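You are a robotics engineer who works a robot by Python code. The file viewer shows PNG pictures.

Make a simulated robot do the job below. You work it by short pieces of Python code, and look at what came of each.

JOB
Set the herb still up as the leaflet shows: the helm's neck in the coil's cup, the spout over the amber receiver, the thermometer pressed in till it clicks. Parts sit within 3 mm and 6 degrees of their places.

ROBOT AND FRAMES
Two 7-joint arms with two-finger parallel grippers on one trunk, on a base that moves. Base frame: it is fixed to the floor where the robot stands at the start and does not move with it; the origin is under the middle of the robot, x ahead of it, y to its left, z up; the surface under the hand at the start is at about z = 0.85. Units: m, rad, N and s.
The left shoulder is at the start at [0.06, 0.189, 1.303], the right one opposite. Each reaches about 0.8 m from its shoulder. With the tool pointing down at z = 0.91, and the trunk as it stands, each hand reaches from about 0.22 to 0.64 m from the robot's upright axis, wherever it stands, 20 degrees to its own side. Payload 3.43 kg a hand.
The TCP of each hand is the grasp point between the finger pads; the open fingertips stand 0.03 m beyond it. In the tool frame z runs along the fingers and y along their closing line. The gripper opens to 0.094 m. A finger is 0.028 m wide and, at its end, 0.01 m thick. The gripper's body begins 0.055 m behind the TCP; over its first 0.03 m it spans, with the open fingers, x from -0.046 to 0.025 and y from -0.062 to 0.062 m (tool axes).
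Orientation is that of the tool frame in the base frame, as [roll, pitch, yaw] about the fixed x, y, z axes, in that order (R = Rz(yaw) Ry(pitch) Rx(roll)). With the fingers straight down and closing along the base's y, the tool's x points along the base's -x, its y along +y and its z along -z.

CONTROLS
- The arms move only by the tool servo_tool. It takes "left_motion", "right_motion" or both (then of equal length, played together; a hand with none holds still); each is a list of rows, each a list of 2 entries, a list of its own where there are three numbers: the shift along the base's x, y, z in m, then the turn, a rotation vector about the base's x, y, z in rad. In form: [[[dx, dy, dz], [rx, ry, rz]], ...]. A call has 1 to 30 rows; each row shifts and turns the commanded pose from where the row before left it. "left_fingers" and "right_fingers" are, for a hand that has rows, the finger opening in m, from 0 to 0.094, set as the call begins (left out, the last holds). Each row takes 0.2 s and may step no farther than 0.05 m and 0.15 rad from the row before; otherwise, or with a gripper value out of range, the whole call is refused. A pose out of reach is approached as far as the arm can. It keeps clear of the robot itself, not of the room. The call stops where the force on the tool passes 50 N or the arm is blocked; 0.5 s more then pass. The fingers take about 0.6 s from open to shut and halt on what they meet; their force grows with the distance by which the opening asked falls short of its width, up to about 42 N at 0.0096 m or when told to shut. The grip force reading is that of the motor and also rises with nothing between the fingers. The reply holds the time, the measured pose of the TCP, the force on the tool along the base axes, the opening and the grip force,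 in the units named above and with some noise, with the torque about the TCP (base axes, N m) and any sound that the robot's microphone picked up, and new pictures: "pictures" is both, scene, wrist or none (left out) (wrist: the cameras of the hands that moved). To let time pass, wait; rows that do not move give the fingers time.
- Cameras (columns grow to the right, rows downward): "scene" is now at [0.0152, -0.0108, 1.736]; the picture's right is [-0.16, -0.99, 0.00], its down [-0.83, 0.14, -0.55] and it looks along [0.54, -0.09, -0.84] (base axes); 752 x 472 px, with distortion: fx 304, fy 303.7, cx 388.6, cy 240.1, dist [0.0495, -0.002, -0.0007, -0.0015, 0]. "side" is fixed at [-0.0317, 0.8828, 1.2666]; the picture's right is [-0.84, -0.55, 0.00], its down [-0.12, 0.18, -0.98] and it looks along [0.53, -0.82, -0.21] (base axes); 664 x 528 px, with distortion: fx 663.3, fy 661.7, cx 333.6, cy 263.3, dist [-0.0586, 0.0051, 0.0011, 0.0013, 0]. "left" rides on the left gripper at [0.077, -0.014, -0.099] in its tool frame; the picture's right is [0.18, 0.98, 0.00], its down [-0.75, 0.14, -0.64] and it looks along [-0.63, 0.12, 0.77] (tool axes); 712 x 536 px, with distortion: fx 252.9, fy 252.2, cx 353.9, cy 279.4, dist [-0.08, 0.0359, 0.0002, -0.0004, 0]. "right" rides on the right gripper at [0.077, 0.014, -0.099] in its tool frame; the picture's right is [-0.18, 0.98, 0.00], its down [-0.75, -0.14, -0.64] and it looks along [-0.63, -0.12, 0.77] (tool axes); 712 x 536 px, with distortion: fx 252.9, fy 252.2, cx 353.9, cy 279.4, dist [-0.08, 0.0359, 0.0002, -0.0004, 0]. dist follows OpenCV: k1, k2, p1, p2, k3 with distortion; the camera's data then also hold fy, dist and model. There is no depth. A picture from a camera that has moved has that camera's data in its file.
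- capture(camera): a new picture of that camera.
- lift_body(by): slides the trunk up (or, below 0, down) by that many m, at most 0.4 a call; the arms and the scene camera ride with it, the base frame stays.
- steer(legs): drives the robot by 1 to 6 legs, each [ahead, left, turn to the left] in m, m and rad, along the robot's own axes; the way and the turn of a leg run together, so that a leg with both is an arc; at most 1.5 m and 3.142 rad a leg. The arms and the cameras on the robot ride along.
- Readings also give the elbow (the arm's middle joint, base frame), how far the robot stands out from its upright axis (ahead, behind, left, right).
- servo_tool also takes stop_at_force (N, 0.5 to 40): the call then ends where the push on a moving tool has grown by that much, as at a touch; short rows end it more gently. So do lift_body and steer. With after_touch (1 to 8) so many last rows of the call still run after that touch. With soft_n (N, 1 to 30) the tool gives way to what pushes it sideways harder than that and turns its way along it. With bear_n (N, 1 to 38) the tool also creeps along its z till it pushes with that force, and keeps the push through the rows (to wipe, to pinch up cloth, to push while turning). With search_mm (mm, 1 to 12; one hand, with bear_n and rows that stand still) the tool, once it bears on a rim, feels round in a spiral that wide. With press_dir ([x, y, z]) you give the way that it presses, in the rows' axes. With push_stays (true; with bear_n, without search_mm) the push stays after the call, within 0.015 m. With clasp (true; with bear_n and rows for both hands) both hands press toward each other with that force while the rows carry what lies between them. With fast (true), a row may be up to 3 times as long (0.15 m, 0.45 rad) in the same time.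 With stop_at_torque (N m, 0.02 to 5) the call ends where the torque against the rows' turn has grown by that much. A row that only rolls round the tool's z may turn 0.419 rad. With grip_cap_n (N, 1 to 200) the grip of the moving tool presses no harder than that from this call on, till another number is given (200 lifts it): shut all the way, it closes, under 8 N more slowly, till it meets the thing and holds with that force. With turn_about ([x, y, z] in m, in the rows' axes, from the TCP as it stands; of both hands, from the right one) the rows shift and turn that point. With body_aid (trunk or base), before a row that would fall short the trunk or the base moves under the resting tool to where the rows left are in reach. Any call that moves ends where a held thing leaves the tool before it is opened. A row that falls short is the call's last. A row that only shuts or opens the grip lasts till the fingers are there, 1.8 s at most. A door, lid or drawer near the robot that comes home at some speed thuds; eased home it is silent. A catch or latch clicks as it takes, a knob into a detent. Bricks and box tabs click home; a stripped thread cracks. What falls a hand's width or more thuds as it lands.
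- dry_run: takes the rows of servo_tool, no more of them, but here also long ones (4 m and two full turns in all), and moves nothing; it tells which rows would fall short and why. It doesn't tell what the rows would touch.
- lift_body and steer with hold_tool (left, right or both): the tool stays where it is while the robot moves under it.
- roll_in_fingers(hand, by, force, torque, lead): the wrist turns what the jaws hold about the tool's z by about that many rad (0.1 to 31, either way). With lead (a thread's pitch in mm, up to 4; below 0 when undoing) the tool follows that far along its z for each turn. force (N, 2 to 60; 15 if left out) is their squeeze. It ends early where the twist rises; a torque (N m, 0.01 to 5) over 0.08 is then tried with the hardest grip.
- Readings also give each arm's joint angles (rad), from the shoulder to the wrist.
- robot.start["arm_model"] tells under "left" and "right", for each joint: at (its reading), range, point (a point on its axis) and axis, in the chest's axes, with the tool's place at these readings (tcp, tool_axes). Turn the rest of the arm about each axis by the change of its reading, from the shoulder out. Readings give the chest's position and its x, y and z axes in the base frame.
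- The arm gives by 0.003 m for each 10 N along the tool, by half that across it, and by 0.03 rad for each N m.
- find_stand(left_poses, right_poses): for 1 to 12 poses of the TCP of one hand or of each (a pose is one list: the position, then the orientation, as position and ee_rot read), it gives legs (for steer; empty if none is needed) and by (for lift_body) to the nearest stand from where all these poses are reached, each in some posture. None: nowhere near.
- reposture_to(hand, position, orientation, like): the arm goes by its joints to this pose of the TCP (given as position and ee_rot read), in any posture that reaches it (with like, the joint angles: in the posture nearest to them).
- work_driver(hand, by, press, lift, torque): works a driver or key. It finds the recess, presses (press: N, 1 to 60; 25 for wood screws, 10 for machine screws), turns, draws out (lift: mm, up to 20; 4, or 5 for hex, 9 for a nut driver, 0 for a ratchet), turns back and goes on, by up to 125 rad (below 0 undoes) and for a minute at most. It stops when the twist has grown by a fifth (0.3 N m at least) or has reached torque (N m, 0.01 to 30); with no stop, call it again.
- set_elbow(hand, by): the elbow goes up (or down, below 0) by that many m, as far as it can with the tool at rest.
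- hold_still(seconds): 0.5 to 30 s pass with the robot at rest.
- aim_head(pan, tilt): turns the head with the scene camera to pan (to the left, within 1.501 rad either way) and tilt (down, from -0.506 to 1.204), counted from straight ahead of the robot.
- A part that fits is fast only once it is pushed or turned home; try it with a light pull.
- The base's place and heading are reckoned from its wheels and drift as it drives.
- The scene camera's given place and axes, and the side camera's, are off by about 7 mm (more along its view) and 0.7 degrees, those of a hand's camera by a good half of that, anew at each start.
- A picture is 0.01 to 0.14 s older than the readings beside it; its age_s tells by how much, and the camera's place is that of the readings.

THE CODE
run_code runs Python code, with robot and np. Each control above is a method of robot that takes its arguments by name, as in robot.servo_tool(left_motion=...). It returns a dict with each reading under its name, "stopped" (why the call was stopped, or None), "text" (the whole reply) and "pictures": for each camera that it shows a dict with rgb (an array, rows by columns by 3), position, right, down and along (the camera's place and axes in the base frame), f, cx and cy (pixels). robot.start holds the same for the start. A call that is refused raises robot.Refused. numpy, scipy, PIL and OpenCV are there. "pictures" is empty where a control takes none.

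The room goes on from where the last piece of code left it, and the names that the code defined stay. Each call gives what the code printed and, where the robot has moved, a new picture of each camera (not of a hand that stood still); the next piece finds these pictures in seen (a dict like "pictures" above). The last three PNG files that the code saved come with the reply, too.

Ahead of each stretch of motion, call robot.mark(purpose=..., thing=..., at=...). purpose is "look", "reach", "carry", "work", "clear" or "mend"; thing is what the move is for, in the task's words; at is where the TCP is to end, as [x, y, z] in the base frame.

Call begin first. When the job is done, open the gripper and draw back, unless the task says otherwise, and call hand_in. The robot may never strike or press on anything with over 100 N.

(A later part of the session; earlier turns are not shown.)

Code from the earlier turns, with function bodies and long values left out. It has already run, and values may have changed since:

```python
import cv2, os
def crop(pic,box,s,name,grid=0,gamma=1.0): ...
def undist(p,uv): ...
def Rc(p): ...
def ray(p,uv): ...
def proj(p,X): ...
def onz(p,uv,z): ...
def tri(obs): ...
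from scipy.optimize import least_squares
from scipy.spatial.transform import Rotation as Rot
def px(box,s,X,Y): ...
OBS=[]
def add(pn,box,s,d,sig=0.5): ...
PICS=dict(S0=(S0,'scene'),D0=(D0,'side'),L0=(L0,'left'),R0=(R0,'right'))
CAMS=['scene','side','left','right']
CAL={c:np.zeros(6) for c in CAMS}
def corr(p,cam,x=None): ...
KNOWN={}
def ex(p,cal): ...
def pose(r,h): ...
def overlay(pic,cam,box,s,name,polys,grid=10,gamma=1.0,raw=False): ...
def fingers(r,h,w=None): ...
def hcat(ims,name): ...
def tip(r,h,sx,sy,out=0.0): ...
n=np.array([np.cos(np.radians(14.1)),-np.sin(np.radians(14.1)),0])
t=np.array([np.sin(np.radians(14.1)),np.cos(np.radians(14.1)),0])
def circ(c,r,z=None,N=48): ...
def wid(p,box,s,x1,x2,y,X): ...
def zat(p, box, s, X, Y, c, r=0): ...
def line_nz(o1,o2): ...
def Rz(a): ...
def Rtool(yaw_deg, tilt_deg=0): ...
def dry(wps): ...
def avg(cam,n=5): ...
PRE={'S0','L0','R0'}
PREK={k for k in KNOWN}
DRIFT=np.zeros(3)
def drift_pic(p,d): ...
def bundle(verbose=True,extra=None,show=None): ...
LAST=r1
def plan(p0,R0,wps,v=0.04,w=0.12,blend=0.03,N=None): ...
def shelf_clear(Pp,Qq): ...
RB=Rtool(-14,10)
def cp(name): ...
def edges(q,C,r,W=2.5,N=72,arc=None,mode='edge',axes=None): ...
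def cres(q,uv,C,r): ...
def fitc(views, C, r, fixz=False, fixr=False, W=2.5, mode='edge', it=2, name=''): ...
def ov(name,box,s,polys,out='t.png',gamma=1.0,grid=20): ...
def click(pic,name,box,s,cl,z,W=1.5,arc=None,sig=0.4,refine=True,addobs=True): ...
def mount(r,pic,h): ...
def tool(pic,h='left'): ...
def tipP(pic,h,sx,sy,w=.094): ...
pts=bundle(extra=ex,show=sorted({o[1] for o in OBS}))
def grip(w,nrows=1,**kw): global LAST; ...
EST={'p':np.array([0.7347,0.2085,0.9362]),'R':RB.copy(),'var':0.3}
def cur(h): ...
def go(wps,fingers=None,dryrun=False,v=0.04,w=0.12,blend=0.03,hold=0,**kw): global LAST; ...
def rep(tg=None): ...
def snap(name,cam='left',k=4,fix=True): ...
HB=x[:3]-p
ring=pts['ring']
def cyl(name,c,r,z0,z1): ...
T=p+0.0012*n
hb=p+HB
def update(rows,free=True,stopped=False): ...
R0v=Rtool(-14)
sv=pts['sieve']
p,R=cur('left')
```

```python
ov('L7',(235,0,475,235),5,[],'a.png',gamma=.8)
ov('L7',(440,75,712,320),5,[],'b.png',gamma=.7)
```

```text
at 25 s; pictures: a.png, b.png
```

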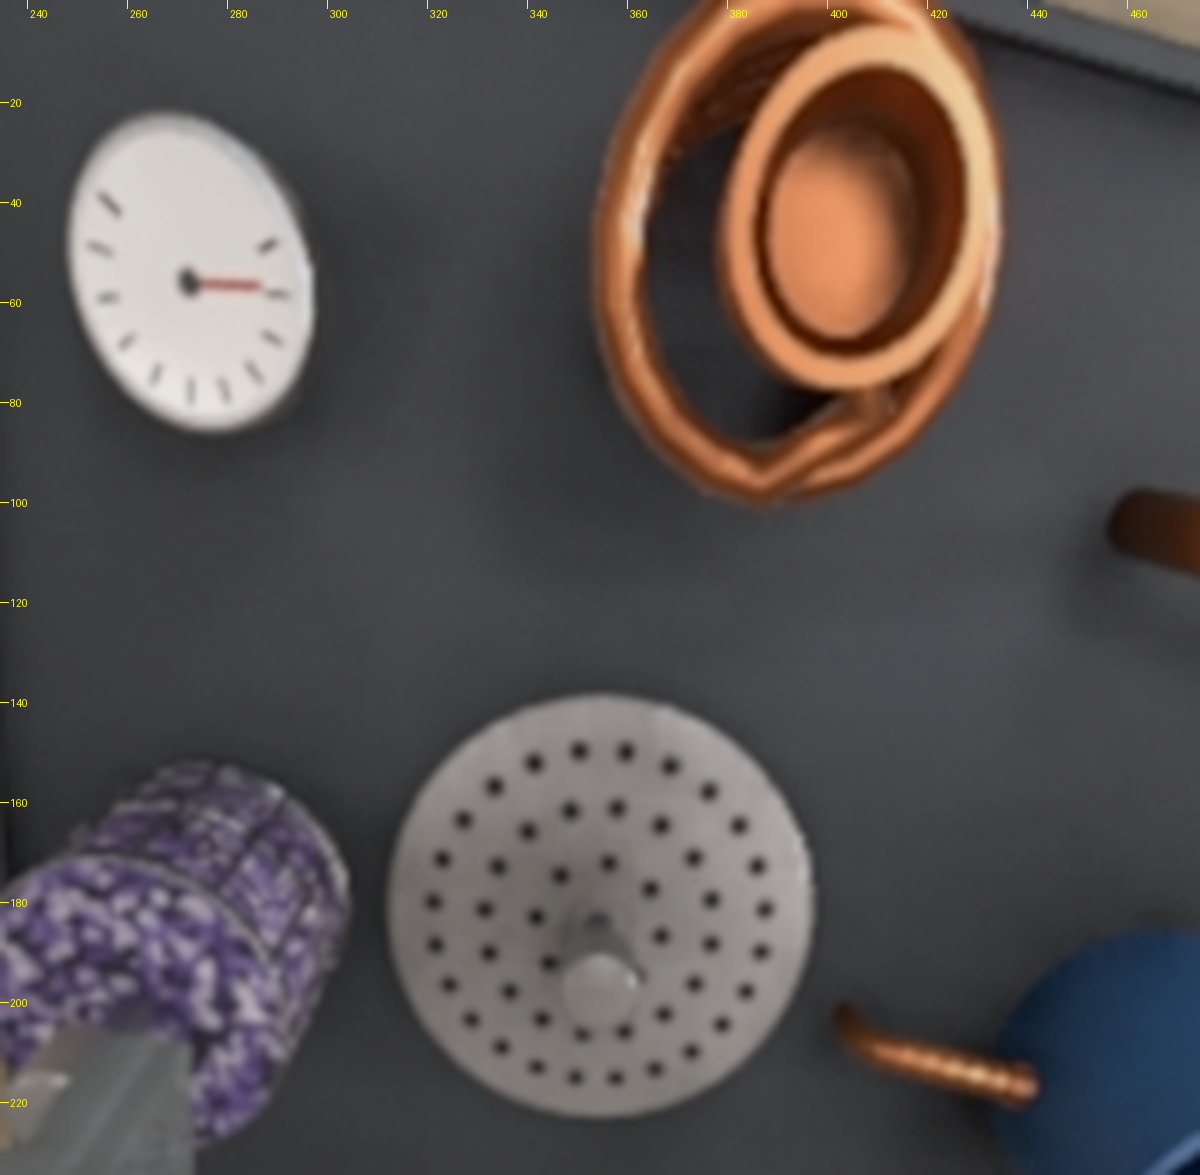

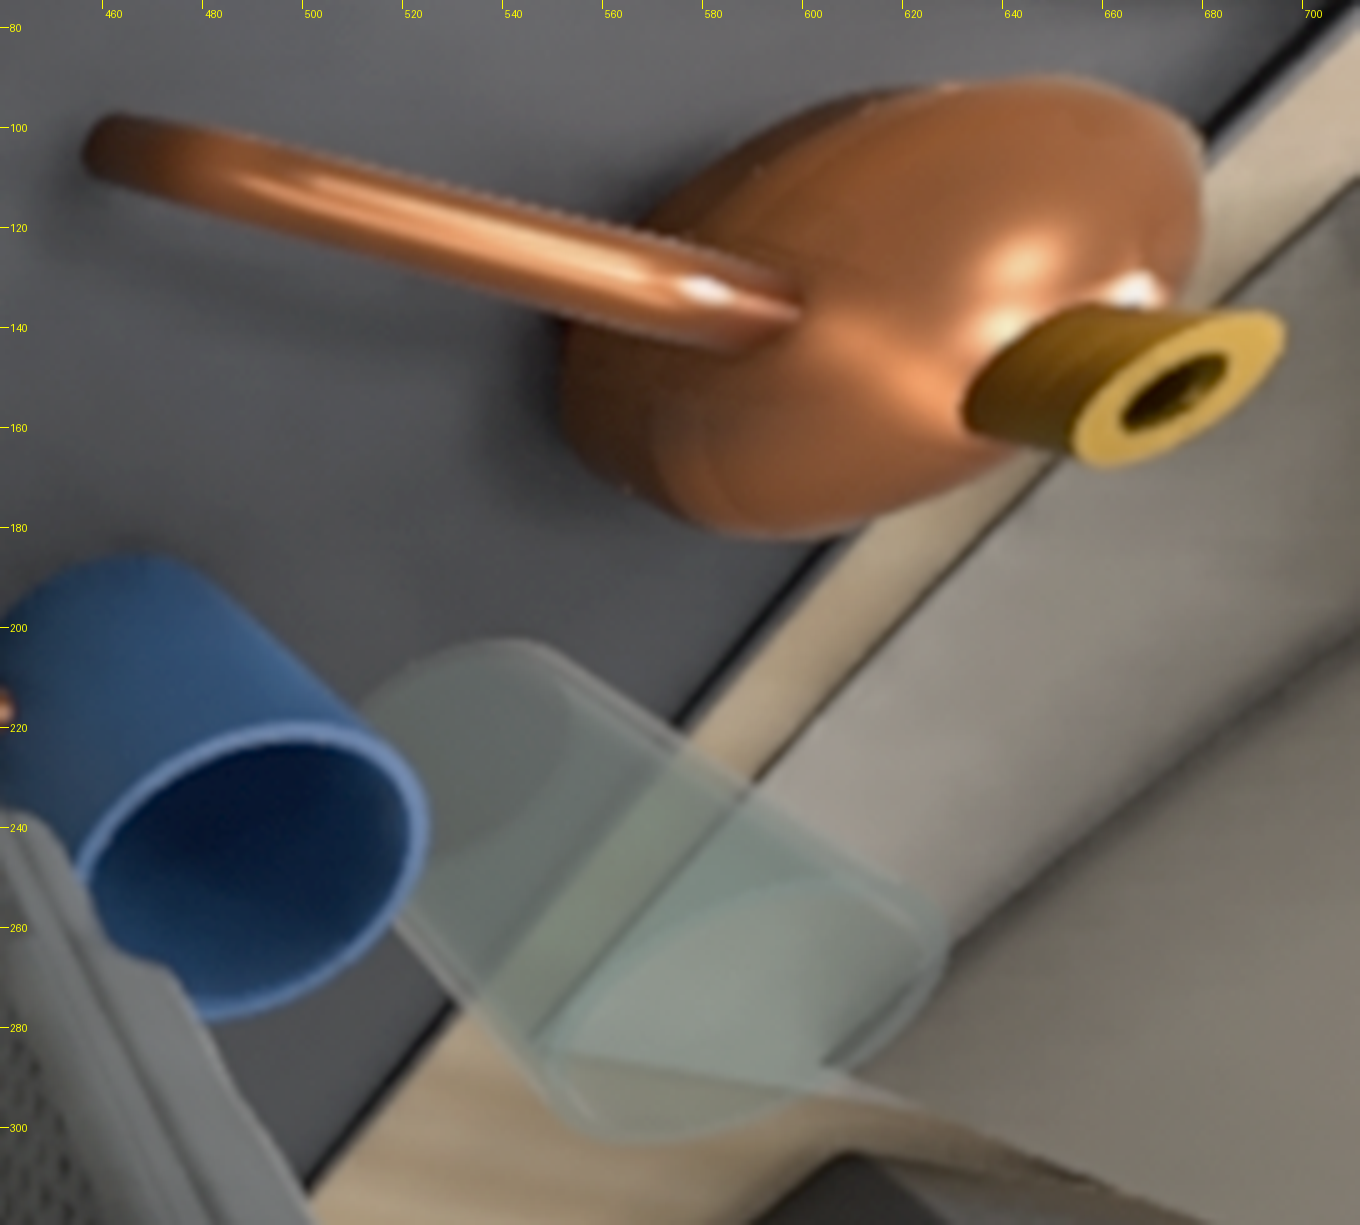

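```python
PN={}
def cp(name):
    p,c=PICS[name]; q=corr(p,c)
    if name in PRE: q=drift_pic(q,DRIFT)
    return nudge(q,PN.get(name,np.zeros(6)))
def nudge(q,e):
    q=dict(q); R=Rot.from_rotvec(e[3:]).as_matrix(); q['position']=q['position']+e[:3]
    for k in('right','down','along'): q[k]=R@q[k]
    return q
KPIC={k:('L0' if k.startswith('left') else 'R0' if k.startswith('right') else 'L1' if k.startswith('l1') else 'L2') for k in KNOWN}
def bundle(verbose=True,extra=None,show=None):
    names=sorted({o[1] for o in OBS}); X0=[]
    for nme in names:
        ob=[(cp(o[0]),o[2]) for o in OBS if o[1]==nme]
        X0.append(KNOWN[nme][0] if nme in KNOWN else pts[nme] if nme in pts else tri(ob)[0])
    idx={k:[j for j,o in enumerate(OBS) if o[0]==k] for k in PICS}; used=[k for k in PICS if idx[k]]
    nz=[k for k in used if PICS[k][1]!='side']; M=27+6*len(nz)
    pi=np.array([names.index(o[1]) for o in OBS]); UV=np.array([o[2] for o in OBS]); SG=np.array([o[3] for o in OBS])
    def f(x):
        cal={c:x[6*i:6*i+6] for i,c in enumerate(CAMS)}; d=x[24:27]; e=dict(zip(nz,x[27:M].reshape(-1,6))); X=x[M:].reshape(-1,3)
        P_=dict(zip(names,X)); res=np.zeros((len(OBS),2))
        for k in used:
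            v=PICS[k]; q=corr(v[0],v[1],cal[v[1]])
            if k in PRE: q=drift_pic(q,d)
            if k in e: q=nudge(q,e[k])
            j=idx[k]; res[j]=(proj(q,X[pi[j]])-UV[j])/SG[j,None]
        r=[res.ravel()]
        for c in CAMS:
            s=1 if c in('scene','side') else 0.6
            r.append(cal[c]/(s*np.array([.004,.004,.009,.007,.007,.007])))
        r.append(d/np.array([.003,.003,.006])); r.append((x[27:M].reshape(-1,6)/np.array([7e-4]*3+[1.3e-3]*3)).ravel())
        for nme,(Xk,sg) in KNOWN.items():
            if nme in P_:
                if nme in PREK: Xk=Rz(d[2])@Xk+[d[0],d[1],0]
                if KPIC.get(nme) in e: Xk=Xk+e[KPIC[nme]][:3]
                r.append((P_[nme]-Xk)/sg)
        if extra: r.append(extra(P_,cal))
        return np.concatenate(r)
    s=least_squares(f,np.r_[np.concatenate([CAL[c] for c in CAMS]),DRIFT,np.ravel([PN.get(k,np.zeros(6)) for k in nz]),np.ravel(X0)],x_scale=0.002,loss='soft_l1',f_scale=2,max_nfev=12)
    for i,c in enumerate(CAMS): CAL[c]=s.x[6*i:6*i+6]
    DRIFT[:]=s.x[24:27]; PN.update(dict(zip(nz,s.x[27:M].reshape(-1,6))))
    P_=dict(zip(names,s.x[M:].reshape(-1,3)))
    sd=np.sqrt(np.diag(np.linalg.pinv(s.jac.T@s.jac)))
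    if verbose:
        for i,c in enumerate(CAMS): print(c,np.round(CAL[c][:3]*1e3,1),np.round(np.degrees(CAL[c][3:]),2),np.round(sd[6*i:6*i+3]*1e3,1),np.round(np.degrees(sd[6*i+3:6*i+6]),2))
        print({k:(PN[k][:3]*1e3).round(1).tolist() for k in nz})
        for i,nme in enumerate(names):
            if (show is None and nme in KNOWN) or (show is not None and nme not in show): continue
            print(nme,np.round(P_[nme],4),np.round(sd[M+3*i:M+3+3*i]*1e3,1),' '.join(f"{o[0]}({s.fun[2*j]*o[3]:.1f},{s.fun[2*j+1]*o[3]:.1f})" for j,o in enumerate(OBS) if o[1]==nme))
    return P_
A_=(235,0);B_=(440,75)
click('L7','thermo',A_,5,[(68,240),(163,112),(316,305),(212,434)],.8863)
click('L7','cup',A_,5,[(722,235),(882,25),(1000,180),(843,390)],.9557,W=1.2)
click('L7','cupin',A_,5,[(755,230),(877,63),(967,185),(846,356)],.9557,W=1.2,addobs=False)
click('L7','disc',A_,5,[(388,905),(600,694),(814,905),(600,1117)],.859,addobs=False)
click('L7','sieve',A_,5,[(560,992),(600,954),(640,992),(600,1030)],.8939,refine=False,sig=.5)
click('L7','helm',B_,5,[(1072,440),(1250,311),(1285,335),(1108,467),(1150,350)],.9322,sig=.6)
click('L7','hole',B_,5,[(1122,420),(1212,353),(1227,366),(1137,432)],.9322,addobs=False)
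click('L7','blue',B_,5,[(76,870),(295,721),(429,830),(215,1021)],.9314)
click('L7','bluein',B_,5,[(92,885),(293,742),(410,835),(215,1000)],.9314,addobs=False)
add('L5',(490,110),4.5,dict(thermo=(612,222),sieve=(520,672),basket=(369,861)),0.7)
click('L5','lid',(490,110),4.5,[(260,985),(430,896),(509,922),(320,1007)],.8972,sig=.7)
click('L5','stand',(40,80),5,[(105,505),(150,660),(450,875),(700,930),(853,800)],.9728,sig=.8,arc=[(-110,100)])
add('L5',(220,70),4,dict(bFL=(1010,165)),0.8)
OBS.append(('L5','ring',proj(cp('L5'),[.5024,-.1952,.8851])[0],0.7))
pts=bundle(extra=ex)
```

```text
thermo clicks [0.4912 0.0094 0.8863] 0.0321
   refined c [0.4911 0.0092 0.8863] dia 0.0316 n 72 med px 0.2
cup clicks [0.4951 0.0862 0.9557] 0.0239
   refined c [0.4951 0.0862 0.9557] dia 0.0235 n 63 med px 0.21
cupin clicks [0.4949 0.0862 0.9557] 0.0187
   refined c [0.495  0.0862 0.9557] dia 0.0186 n 72 med px 0.09
disc clicks [0.5902 0.0581 0.859 ] 0.0826
   refined c [0.5903 0.0579 0.859 ] dia 0.0824 n 72 med px 0.09
sieve clicks [0.5898 0.0578 0.8939] 0.0137
helm clicks [0.5562 0.2636 0.9322] 0.0167
   refined c [0.5562 0.2637 0.9322] dia 0.0166 n 72 med px 0.2
hole clicks [0.5563 0.2638 0.9322] 0.0084
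   refined c [0.5563 0.2638 0.9322] dia 0.008 n 72 med px 0.18
blue clicks [0.6261 0.1677 0.9314] 0.0596
   refined c [0.6263 0.1673 0.9314] dia 0.06 n 65 med px 0.16
bluein clicks [0.6253 0.1678 0.9314] 0.0518
   refined c [0.6258 0.1677 0.9314] dia 0.0526 n 61 med px 0.13
lid clicks [0.711  0.0979 0.8972] 0.0654
   refined c [0.7082 0.0972 0.8972] dia 0.0614 n 54 med px 0.43
stand clicks [ 0.474  -0.3083  0.9728] 0.0695
   refined c [ 0.4741 -0.3079  0.9728] dia 0.0685 n 31 med px 0.1
scene [ 3.1  1.9 13.3] [-0.04  0.45  0.08] [3.  3.  2.1] [0.18 0.18 0.12]
side [ 2.6 -0.   1.4] [ 0.41  0.47 -0.2 ] [1.9 1.4 2.1] [0.08 0.1  0.1 ]
left [ 0.7  0.6 -6.1] [ 0.2  -0.01 -0.07] [0.4 0.5 0.7] [0.13 0.09 0.08]
right [-2.  -0.5  1.3] [-0.27 -0.17  0.42] [0.5 0.5 0.8] [0.11 0.11 0.1 ]
{'S0': [-0.2, -0.1, -0.1], 'L0': [-0.2, 0.2, -0.2], 'R0': [0.5, -0.1, -0.4], 'S1': [0.2, -0.1, -0.0], 'L1': [0.7, 0.6, 0.5], 'R1': [0.3, 0.2, 0.4], 'L2': [-1.1, -0.0, 0.3], 'R2': [0.1, -0.6, -0.0], 'L5': [-0.0, 0.5, 0.2], 'L7': [-0.3, -0.6, -0.6]}
bBL [ 0.5868 -0.1453  0.8803] [0.9 0.9 0.8] D0(-0.3,-0.6) S0(0.2,-0.2) R0(0.0,-0.5) L1(-0.2,0.3) S1(-0.1,0.1) R2(0.2,-0.2)
bBR [ 0.5177 -0.4128  0.8795] [2.  1.1 1.8] R2(-0.1,0.1) R1(0.0,-0.2)
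bFL [ 0.456  -0.1119  0.8803] [0.7 0.6 0.8] D0(-0.4,-0.4) S0(0.7,-0.5) R0(-0.2,-0.1) L1(0.4,-0.7) R1(0.2,-0.4) S1(0.0,-0.6) R2(-0.6,0.5) L5(0.1,-0.4)
bFR [ 0.3854 -0.3781  0.8805] [0.8 0.9 0.8] D0(-0.3,-0.3) S0(-0.3,0.7) R0(0.3,-0.0) R1(0.1,-0.1) R2(-0.5,-0.5)
basket [ 0.5781 -0.0142  0.9542] [0.7 0.6 0.7] S0(-0.2,0.2) D0(0.2,-0.0) L0(0.0,0.4) L1(0.0,0.1) R1(0.0,0.3) S1(0.1,0.1) R2(0.4,-0.6) L5(-0.0,-0.3)
blue [0.6248 0.1644 0.9319] [0.8 0.7 0.9] S0(-0.2,-0.0) D0(-0.1,-0.2) L1(0.1,0.6) S1(0.2,0.4) L7(-0.1,-0.2)
boiler [0.737  0.2076 0.9319] [1.2 0.7 1.3] L1(0.0,0.6) S1(0.5,0.1) S0(-0.3,-0.0) L2(0.1,0.0) D2(0.5,0.3)
cup [0.4957 0.085  0.9553] [0.6 0.6 0.7] S0(0.2,0.2) D0(0.0,0.4) L0(0.1,-0.0) R0(-0.1,0.7) L1(-0.4,-0.1) S1(0.1,0.1) L7(0.1,0.0)
glass [0.6467 0.245  0.9463] [1.3 1.  1.1] S0(0.7,-0.1) D0(-0.0,-0.2) L1(0.3,-0.1)
helm [0.556  0.2595 0.9323] [0.8 0.8 0.8] S0(-0.1,0.2) D0(0.0,0.0) R0(0.1,0.4) L1(-0.0,-0.1) S1(-0.1,0.1) L7(-0.1,-0.1)
lid [0.7076 0.0943 0.898 ] [0.9 0.7 1. ] R1(-0.3,0.6) S1(-0.8,-0.3) S0(-0.3,-0.3) L2(0.1,-0.4) L5(-0.2,0.8)
mBR [ 0.7211 -0.0971  0.8602] [1.3 1.1 0.8] S0(0.0,-0.3) D0(-0.1,0.1) L0(-0.1,-0.3) S1(-0.1,-0.0) R2(0.2,0.4)
mFL [0.5222 0.3236 0.8602] [0.9 0.8 0.8] S0(-0.1,0.1) D0(-0.3,0.1) R0(-0.3,-0.3) L1(-0.3,-0.1) S1(-0.2,-0.1)
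mFR [ 0.4337 -0.0228  0.8601] [0.7 1.  0.8] S0(-0.3,-0.1) D0(-0.2,-0.1) L0(-0.2,-0.2) L1(-0.0,-0.1) S1(-0.4,-0.5)
neck [0.527  0.1483 0.8576] [1.  1.  1.2] S0(0.0,-0.2) D0(0.5,-0.0) L0(0.1,-0.1) L1(0.3,0.3)
recv [ 6.992e-01 -3.000e-04  9.254e-01] [0.9 0.8 0.8] S0(-0.1,0.5) D0(0.0,0.2) L0(0.6,-0.3) R1(0.0,0.0) S1(0.1,0.6) L2(-0.2,0.3)
ring [ 0.503  -0.195   0.8856] [1.  0.8 1.2] D0(0.3,0.2) R0(0.3,0.2) S1(0.2,0.1) L5(-0.0,0.2)
sieve [0.5892 0.0565 0.8945] [0.7 0.7 0.8] S0(0.4,-0.2) D0(-0.1,0.2) L0(-0.3,-0.2) L1(0.2,0.2) R1(0.2,-0.2) S1(0.0,-0.3) L7(-0.1,-0.0) L5(-0.0,-0.1)
sring [ 0.4581 -0.3654  0.8868] [1.2 1.3 1.5] D0(0.2,0.1) S0(0.2,-0.1) R1(0.2,0.1)
stand [ 0.4743 -0.3063  0.9733] [0.9 0.8 0.9] R1(-0.1,0.4) D0(0.3,0.3) R2(0.4,0.5) L5(0.2,-0.2)
thermo [0.4916 0.0083 0.8866] [0.6 0.6 0.7] S0(-0.0,0.2) D0(-0.1,0.2) L0(0.2,0.3) L1(-0.1,-0.3) R1(-0.1,-0.2) S1(0.1,-0.0) R2(-0.1,0.1) L7(-0.1,0.1) L5(0.3,0.3)
at 25 s; pictures: none, as the robot has not moved
```

```python
sv=pts['sieve']; EST['p']+=0.5*PN['L7'][:3]
G=np.r_[sv[:2],0.906]
go([(G,R0v)],fingers=0.036,v=0.022)
snap('L8'); p,R=cur('left')
x=fitc([('L8',[(120,220),(-50,20)])],np.r_[sv[:2],.859],.041,fixz=True,name='disc'); print((x[:3]-p)*1e3)
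ov('L8',(240,120,470,330),4.5,[circ(sv,.007),circ(sv,.041,.859)],'a.png',gamma=.7)
```

```text
t 26.4 pos [0.5891 0.0567 0.906 ] F [0.0, 0.6, 0.4] T [-0.02, 0.01, -0.02] w 0.0377 grip 0.1 stopped: None
   err mm [-0.1  0.2 -0. ] deg [-0.04 -0.    0.04] raw [[-1.3, 0.8, -0.8], [0.7, 0.5, 0.7]] q [0.134, 0.983, 0.641, 1.141, 0.009, 0.377, -0.129]
disc c [0.5886 0.0562 0.859 ] dia 0.0823 n 33 med px 0.1
[ -0.49774623  -0.54713107 -46.98287514]
at 26 s; pictures: scene, left, side, a.png
```

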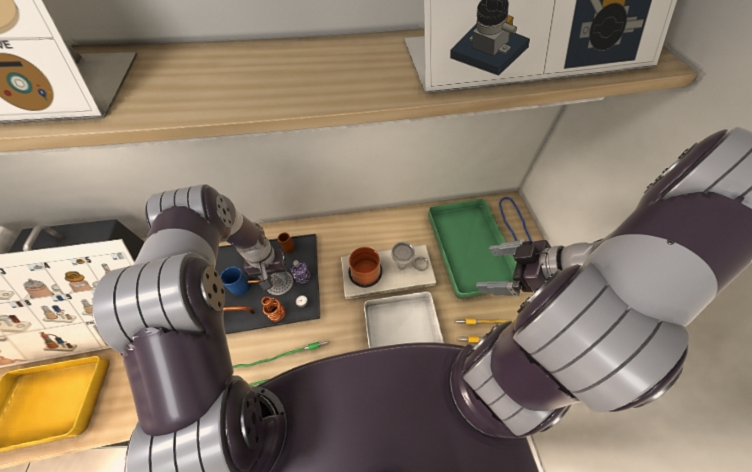

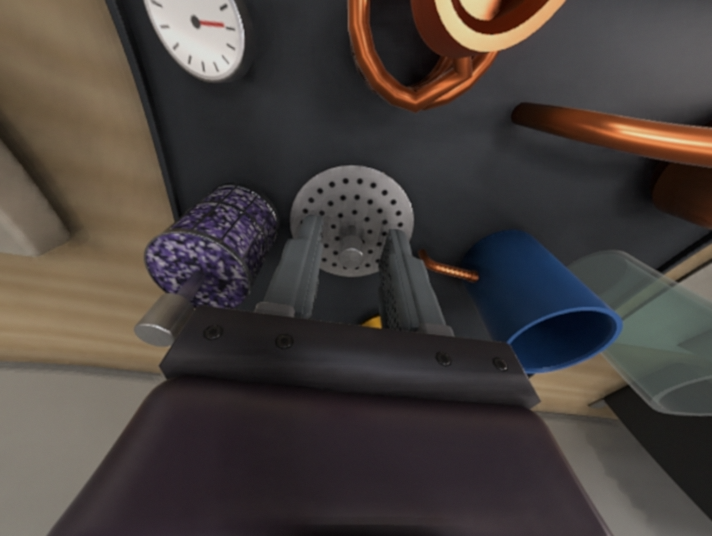

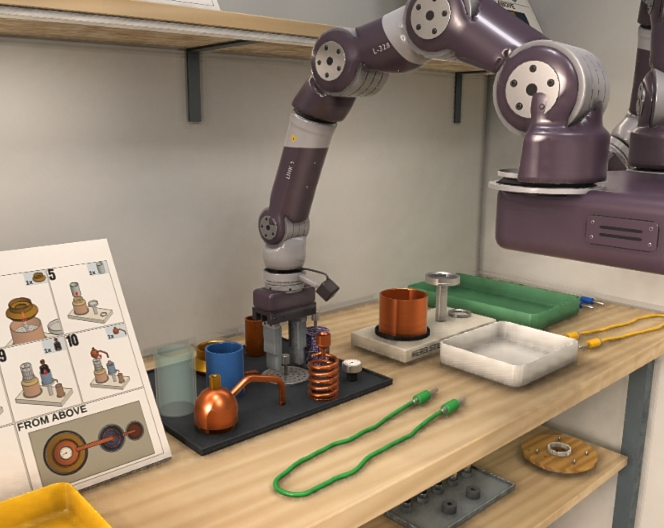

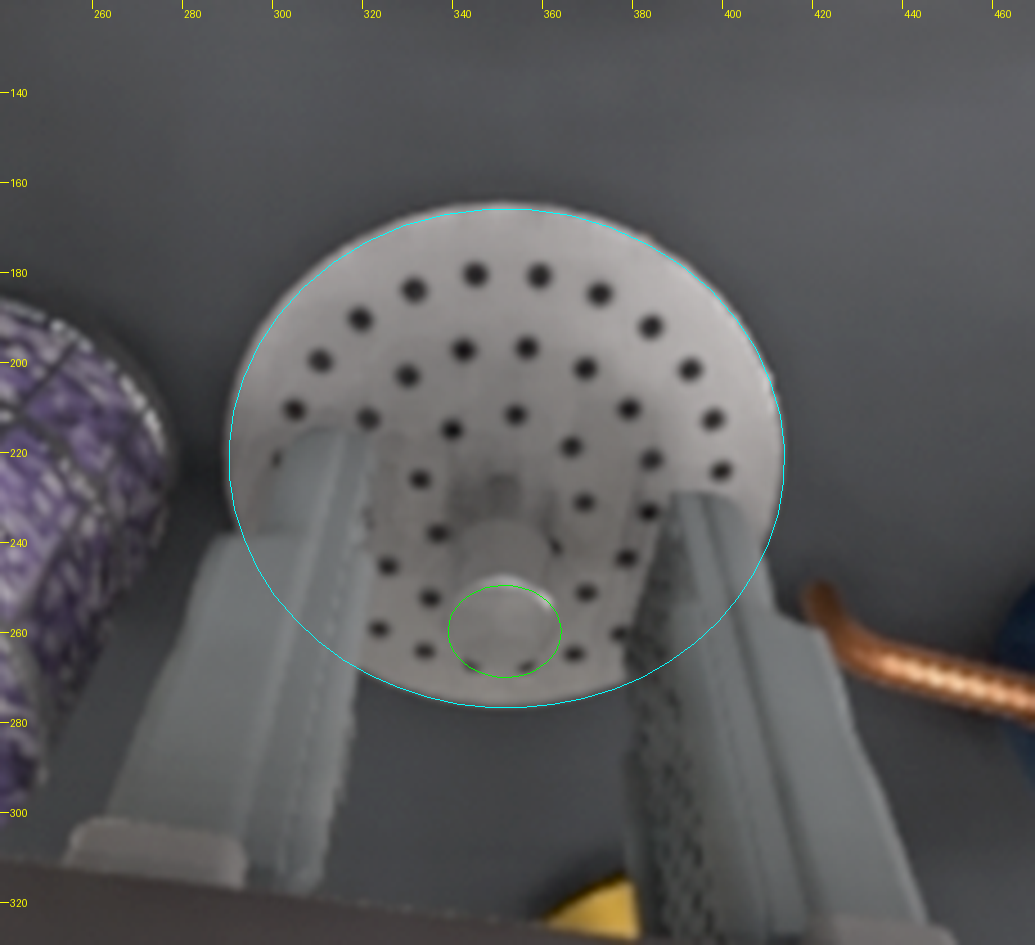

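```python
grip(0.0,grip_cap_n=20)
snap('L8'); p,R=cur('left')
x=fitc([('L8',[(100,240),(-50,20)])],np.r_[sv[:2],.859],.041,fixz=True,name='disc'); HS=x[:3]-p; print(HS*1e3)
assert 0.009<LAST['left_gripper_width']<0.016
BC=np.array([0.5031,-0.1957,0.9555]); T=np.r_[BC[:2]-HS[:2],1.016]
robot.mark(purpose="carry",thing="sieve",at=[float(T[0]),float(T[1]),0.975])
go([(p+[0,0,0.128],R0v),(np.r_[T[:2],1.034],R0v),(T,R0v)],blend=0.02)
snap('L9');snap('R9','right');snap('D9','side'); p,R=cur('left'); hs=p+HS
ov('L9',(250,110,460,310),5,[circ(hs,.041),circ(BC,.0453),circ(BC,.0425)],'b.png',gamma=.7)
hcat([ov('D9',(365,250,445,330),8,[circ(hs,.041),circ(BC,.0453)],grid=10),ov('R9',(340,160,430,250),7.1,[circ(hs,.041),circ(BC,.0453)],grid=10)],'a.png'); os.remove('t.png')
```

```text
t 28.1 pos [0.5891 0.0567 0.906 ] F [0.1, -0.2, 0.0] T [0.0, 0.01, 0.0] w 0.0129 grip 19.2 stopped: None
disc c [0.5892 0.0567 0.859 ] dia 0.0824 n 40 med px 0.11
[ 5.39704273e-02 -1.98587834e-02 -4.69828751e+01]
t 30.8 pos [ 0.5033 -0.1955  1.0159] F [-0.3, -0.1, -1.2] T [-0.02, -0.01, 0.02] w 0.0129 grip 19.8 stopped: None
   err mm [ 0.3  0.2 -0.1] deg [0.01 0.01 0.06] raw [[0.9, 1.5, -0.6], [1.3, 0.2, -0.1]] q [-0.485, 0.747, 0.562, 1.246, 0.002, 0.585, 0.496]
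at 31 s; pictures: scene, left, side, b.png, a.png
```

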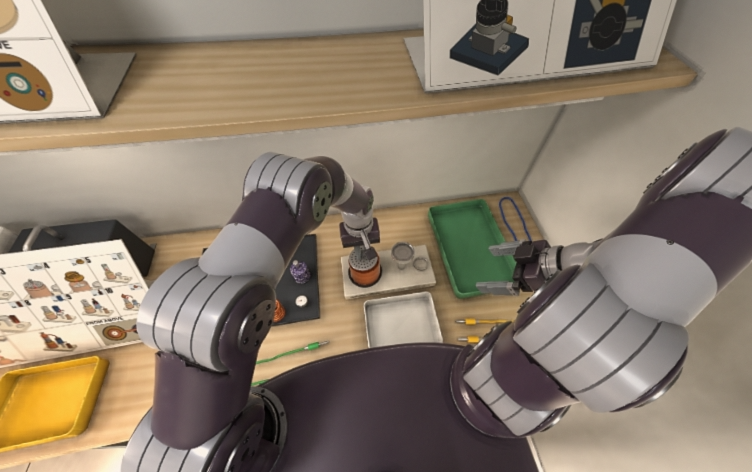

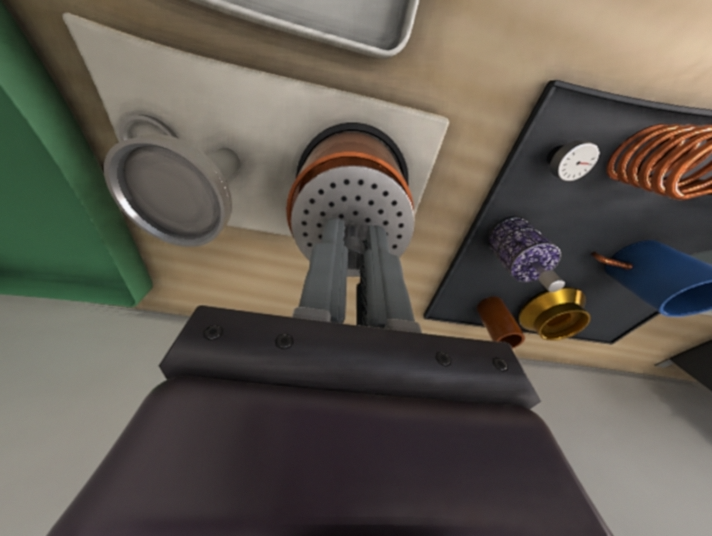

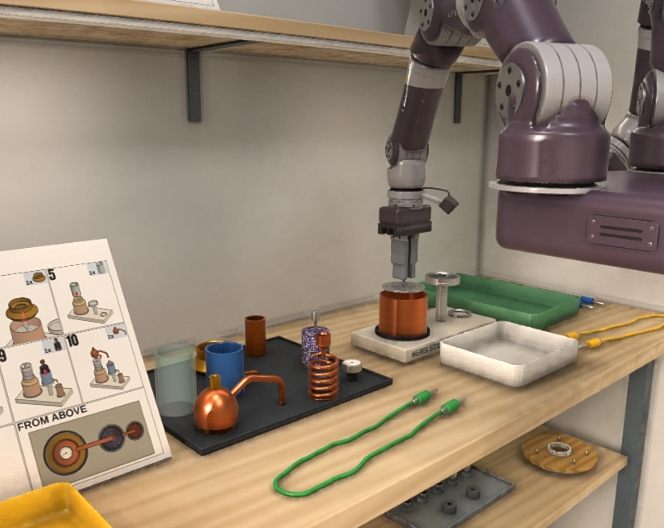

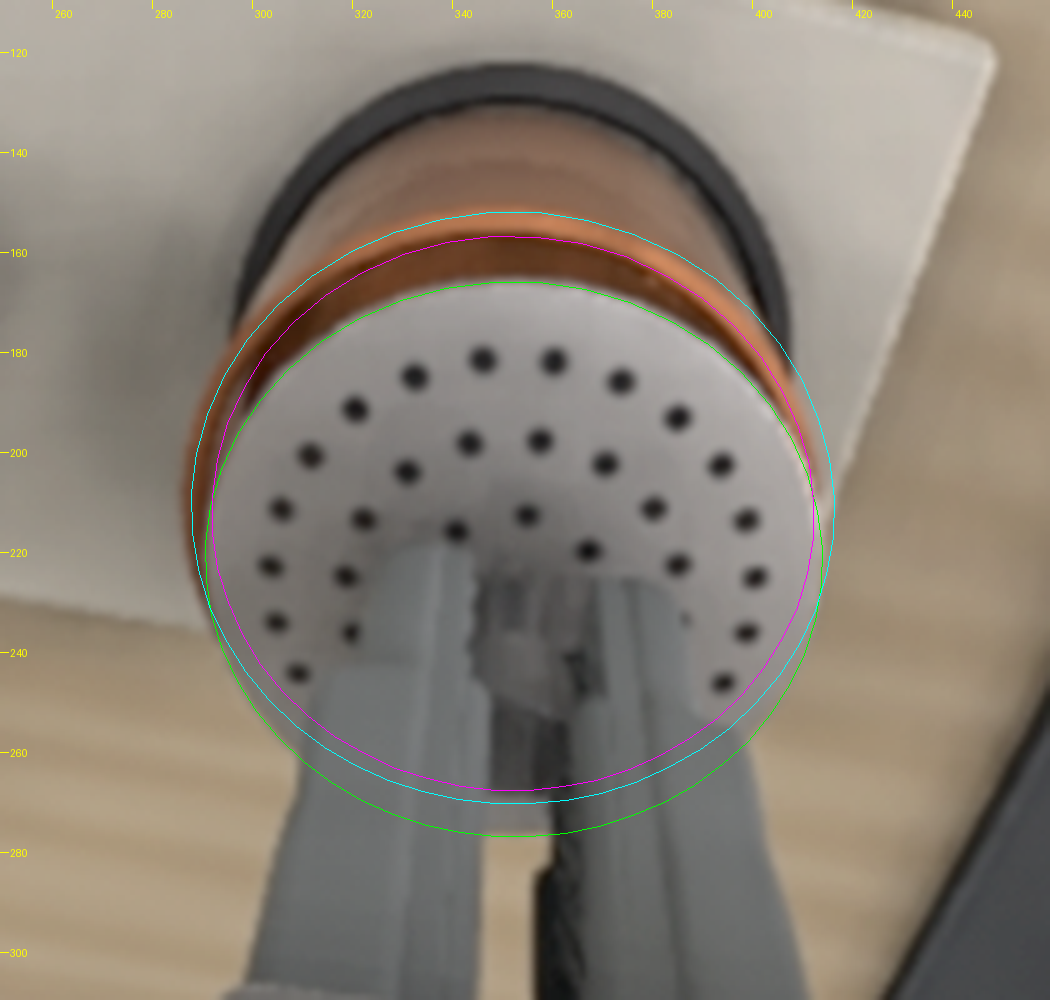

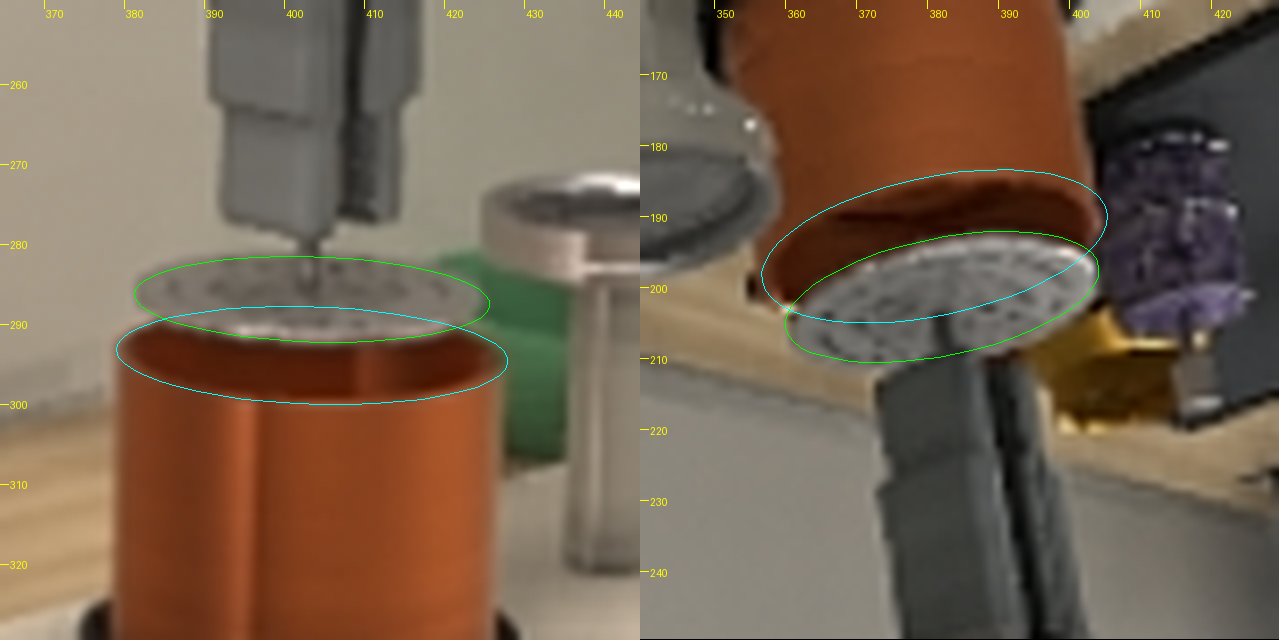

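```python
xo=fitc([('L9',[(70,260)])],BC,.0453,fixz=True,name='rim out')
xi=fitc([('L9',[(115,215)])],BC,.0427,fixz=True,name='rim in')
xd=fitc([('L9',[(100,240),(-40,10)])],hs,.041,fixz=True,name='disc')
q=cp('L4'); uv=np.array([px((200,120),4,*c) for c in[(600,608),(382,410),(843,430),(450,555),(770,555)]])
c0=np.array([.7383,.2075]); s=least_squares(lambda y:cres(q,uv,np.r_[c0,y[0]],y[1]),[.9,.04]); print('ledge depth',.931-s.x[0],'r',s.x[1],s.fun.round(1))
```

```text
rim out c [ 0.5029 -0.1969  0.9555] dia 0.0908 n 30 med px 0.3
rim in c [ 0.502  -0.1974  0.9555] dia 0.0843 n 19 med px 0.1
disc c [ 0.503  -0.1955  0.9689] dia 0.0821 n 36 med px 0.2
ledge depth 0.03170984477609062 r 0.03596269621179256 [-0.3 -0.7  0.5 -1.2  1.7]
at 31 s; pictures: none, as the robot has not moved
```

```python
p,R=cur('left'); T=p+[-0.0002,-0.0015,0]
go([(np.r_[T[:2],1.009],R0v),(np.r_[T[:2],0.968],R0v)],v=0.0045,blend=0.003,stop_at_force=3)
snap('L10'); p,R=cur('left'); hs=p+HS; print(hs)
ov('L10',(230,110,480,330),4.5,[circ(hs,.041),circ(BC,.0453),circ(BC,.0425)],'b.png',gamma=.7)
```

```text
t 33.8 pos [ 0.5034 -0.1973  0.9731] F [-0.5, 0.0, 0.0] T [0.03, 0.01, -0.02] w 0.0129 grip 19.2 stopped: stopped in row 13 (left hand): the force on the tool changed by as much as was asked; the commanded pose now lies on the row's line, as far along as the tool got
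   err mm [ 0.3 -0.3  5.1] deg [-0.   -0.    0.05] raw [[0.9, -0.3, 0.4], [0.6, -1.5, -0.4]] q [-0.49, 0.869, 0.567, 1.171, 0.002, 0.534, 0.501]
    stopped in row 13 (left hand): the force on the tool changed by as much as was asked; the commanded pose now lies on the row's line, as far along as the tool got
[ 0.50344499 -0.19730743  0.92614246]
at 34 s; pictures: scene, left, side, b.png
```

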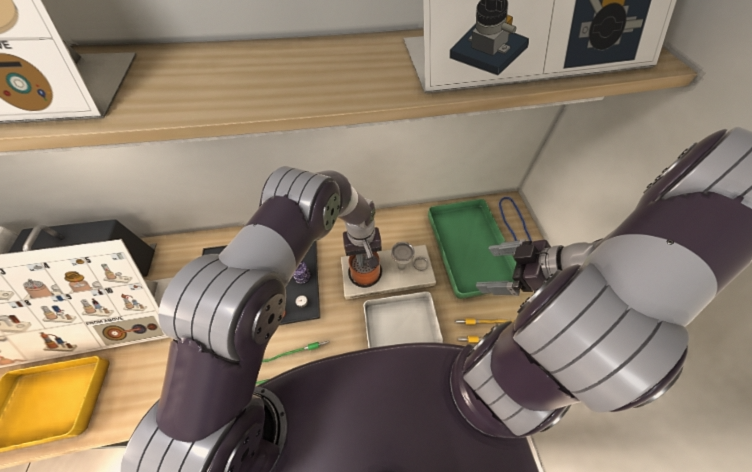

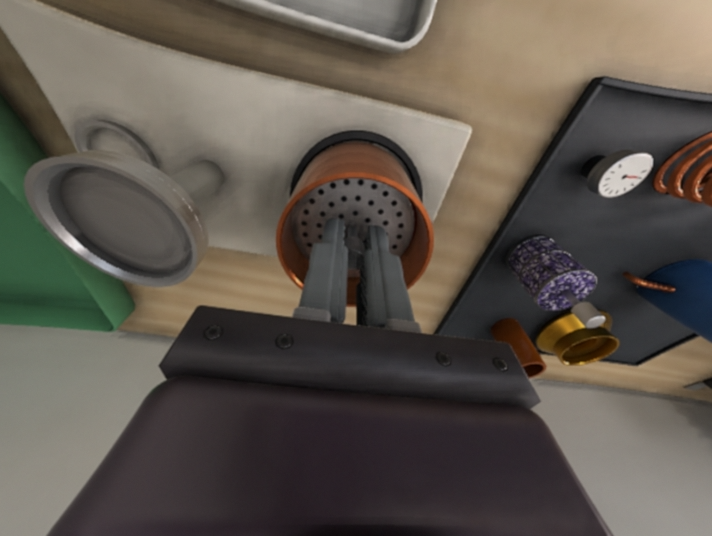

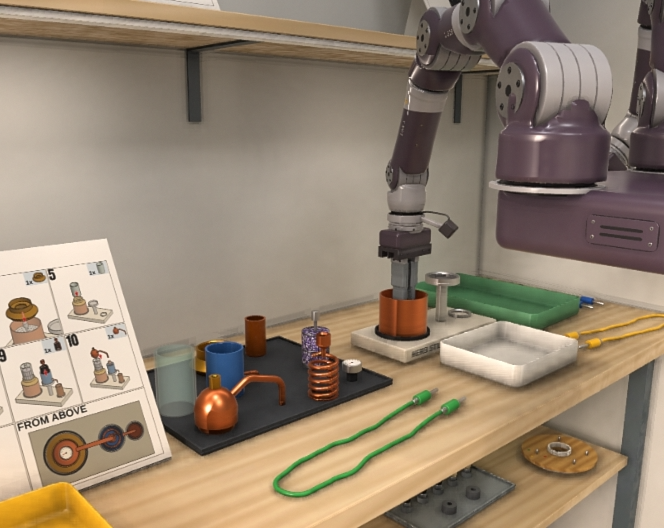

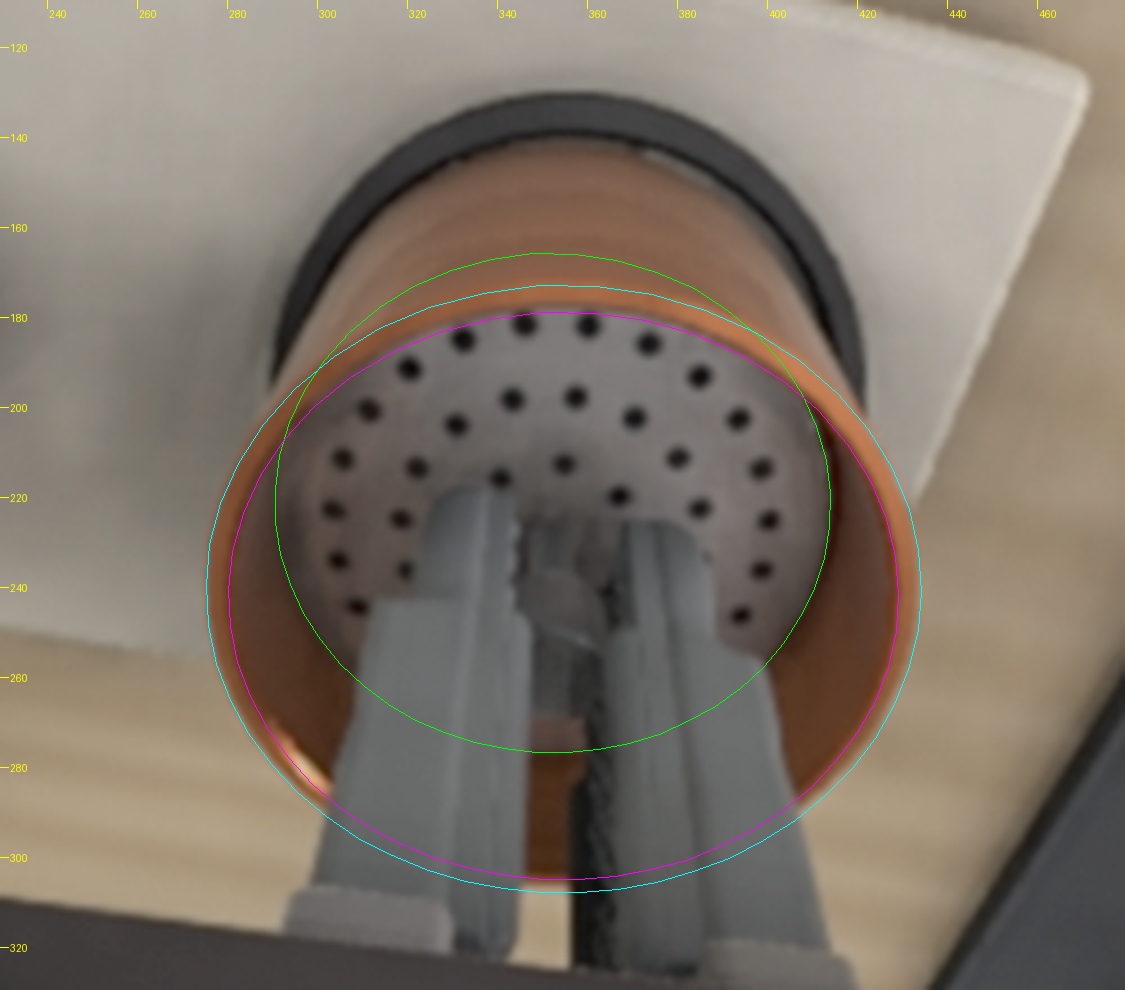

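```python
x=fitc([('L10',[(40,290)])],BC,.0453,fixz=True,name='rim out')
robot.mark(purpose="clear",thing="sieve",at=[0.5034,-0.1973,1.02])
grip(0.03)
ld=pts['lid']; p,R=cur('left')
robot.mark(purpose="reach",thing="brass lid",at=[float(ld[0]),float(ld[1]),0.915])
go([(p+[0,0,0.06],R0v),(np.r_[ld[:2]-0.05*n[:2]-0.04*t[:2],1.02],R0v),(np.r_[ld[:2],0.985],R0v)],blend=0.03)
snap('L11');snap('S11','scene');snap('D11','side')
ov('L11',(270,120,440,270),7,[circ(ld,.033),circ(ld,.033,.883),circ(ld,.0455,.866)],'a.png',gamma=.7)
ov('L4',(80,80,270,250),6,[circ(ld,.033),circ(ld,.033,.883),circ(ld,.0455,.866)],'b.png',gamma=.7)
crop(PICS['S11'][0],(335,235,445,305),9,'c.png')
```

```text
rim out c [ 0.502  -0.1958  0.9555] dia 0.0894 n 49 med px 0.14
t 35.1 pos [ 0.5034 -0.1973  0.9731] F [-1.0, -0.4, -0.1] T [0.03, -0.02, 0.0] w 0.03 grip 0.1 stopped: None
t 38.2 pos [0.7078 0.0948 0.985 ] F [-0.4, -0.3, -0.6] T [-0.01, 0.0, 0.02] w 0.03 grip 0.0 stopped: None
   err mm [ 0.2  0.5 -0. ] deg [0.02 0.02 0.07] raw [[1.5, 1.9, -0.4], [0.1, 1.2, 0.0]] q [0.232, 1.196, 0.297, 0.791, 0.0, 0.86, -0.22]
at 38 s; pictures: scene, left, side, a.png, b.png, c.png
```

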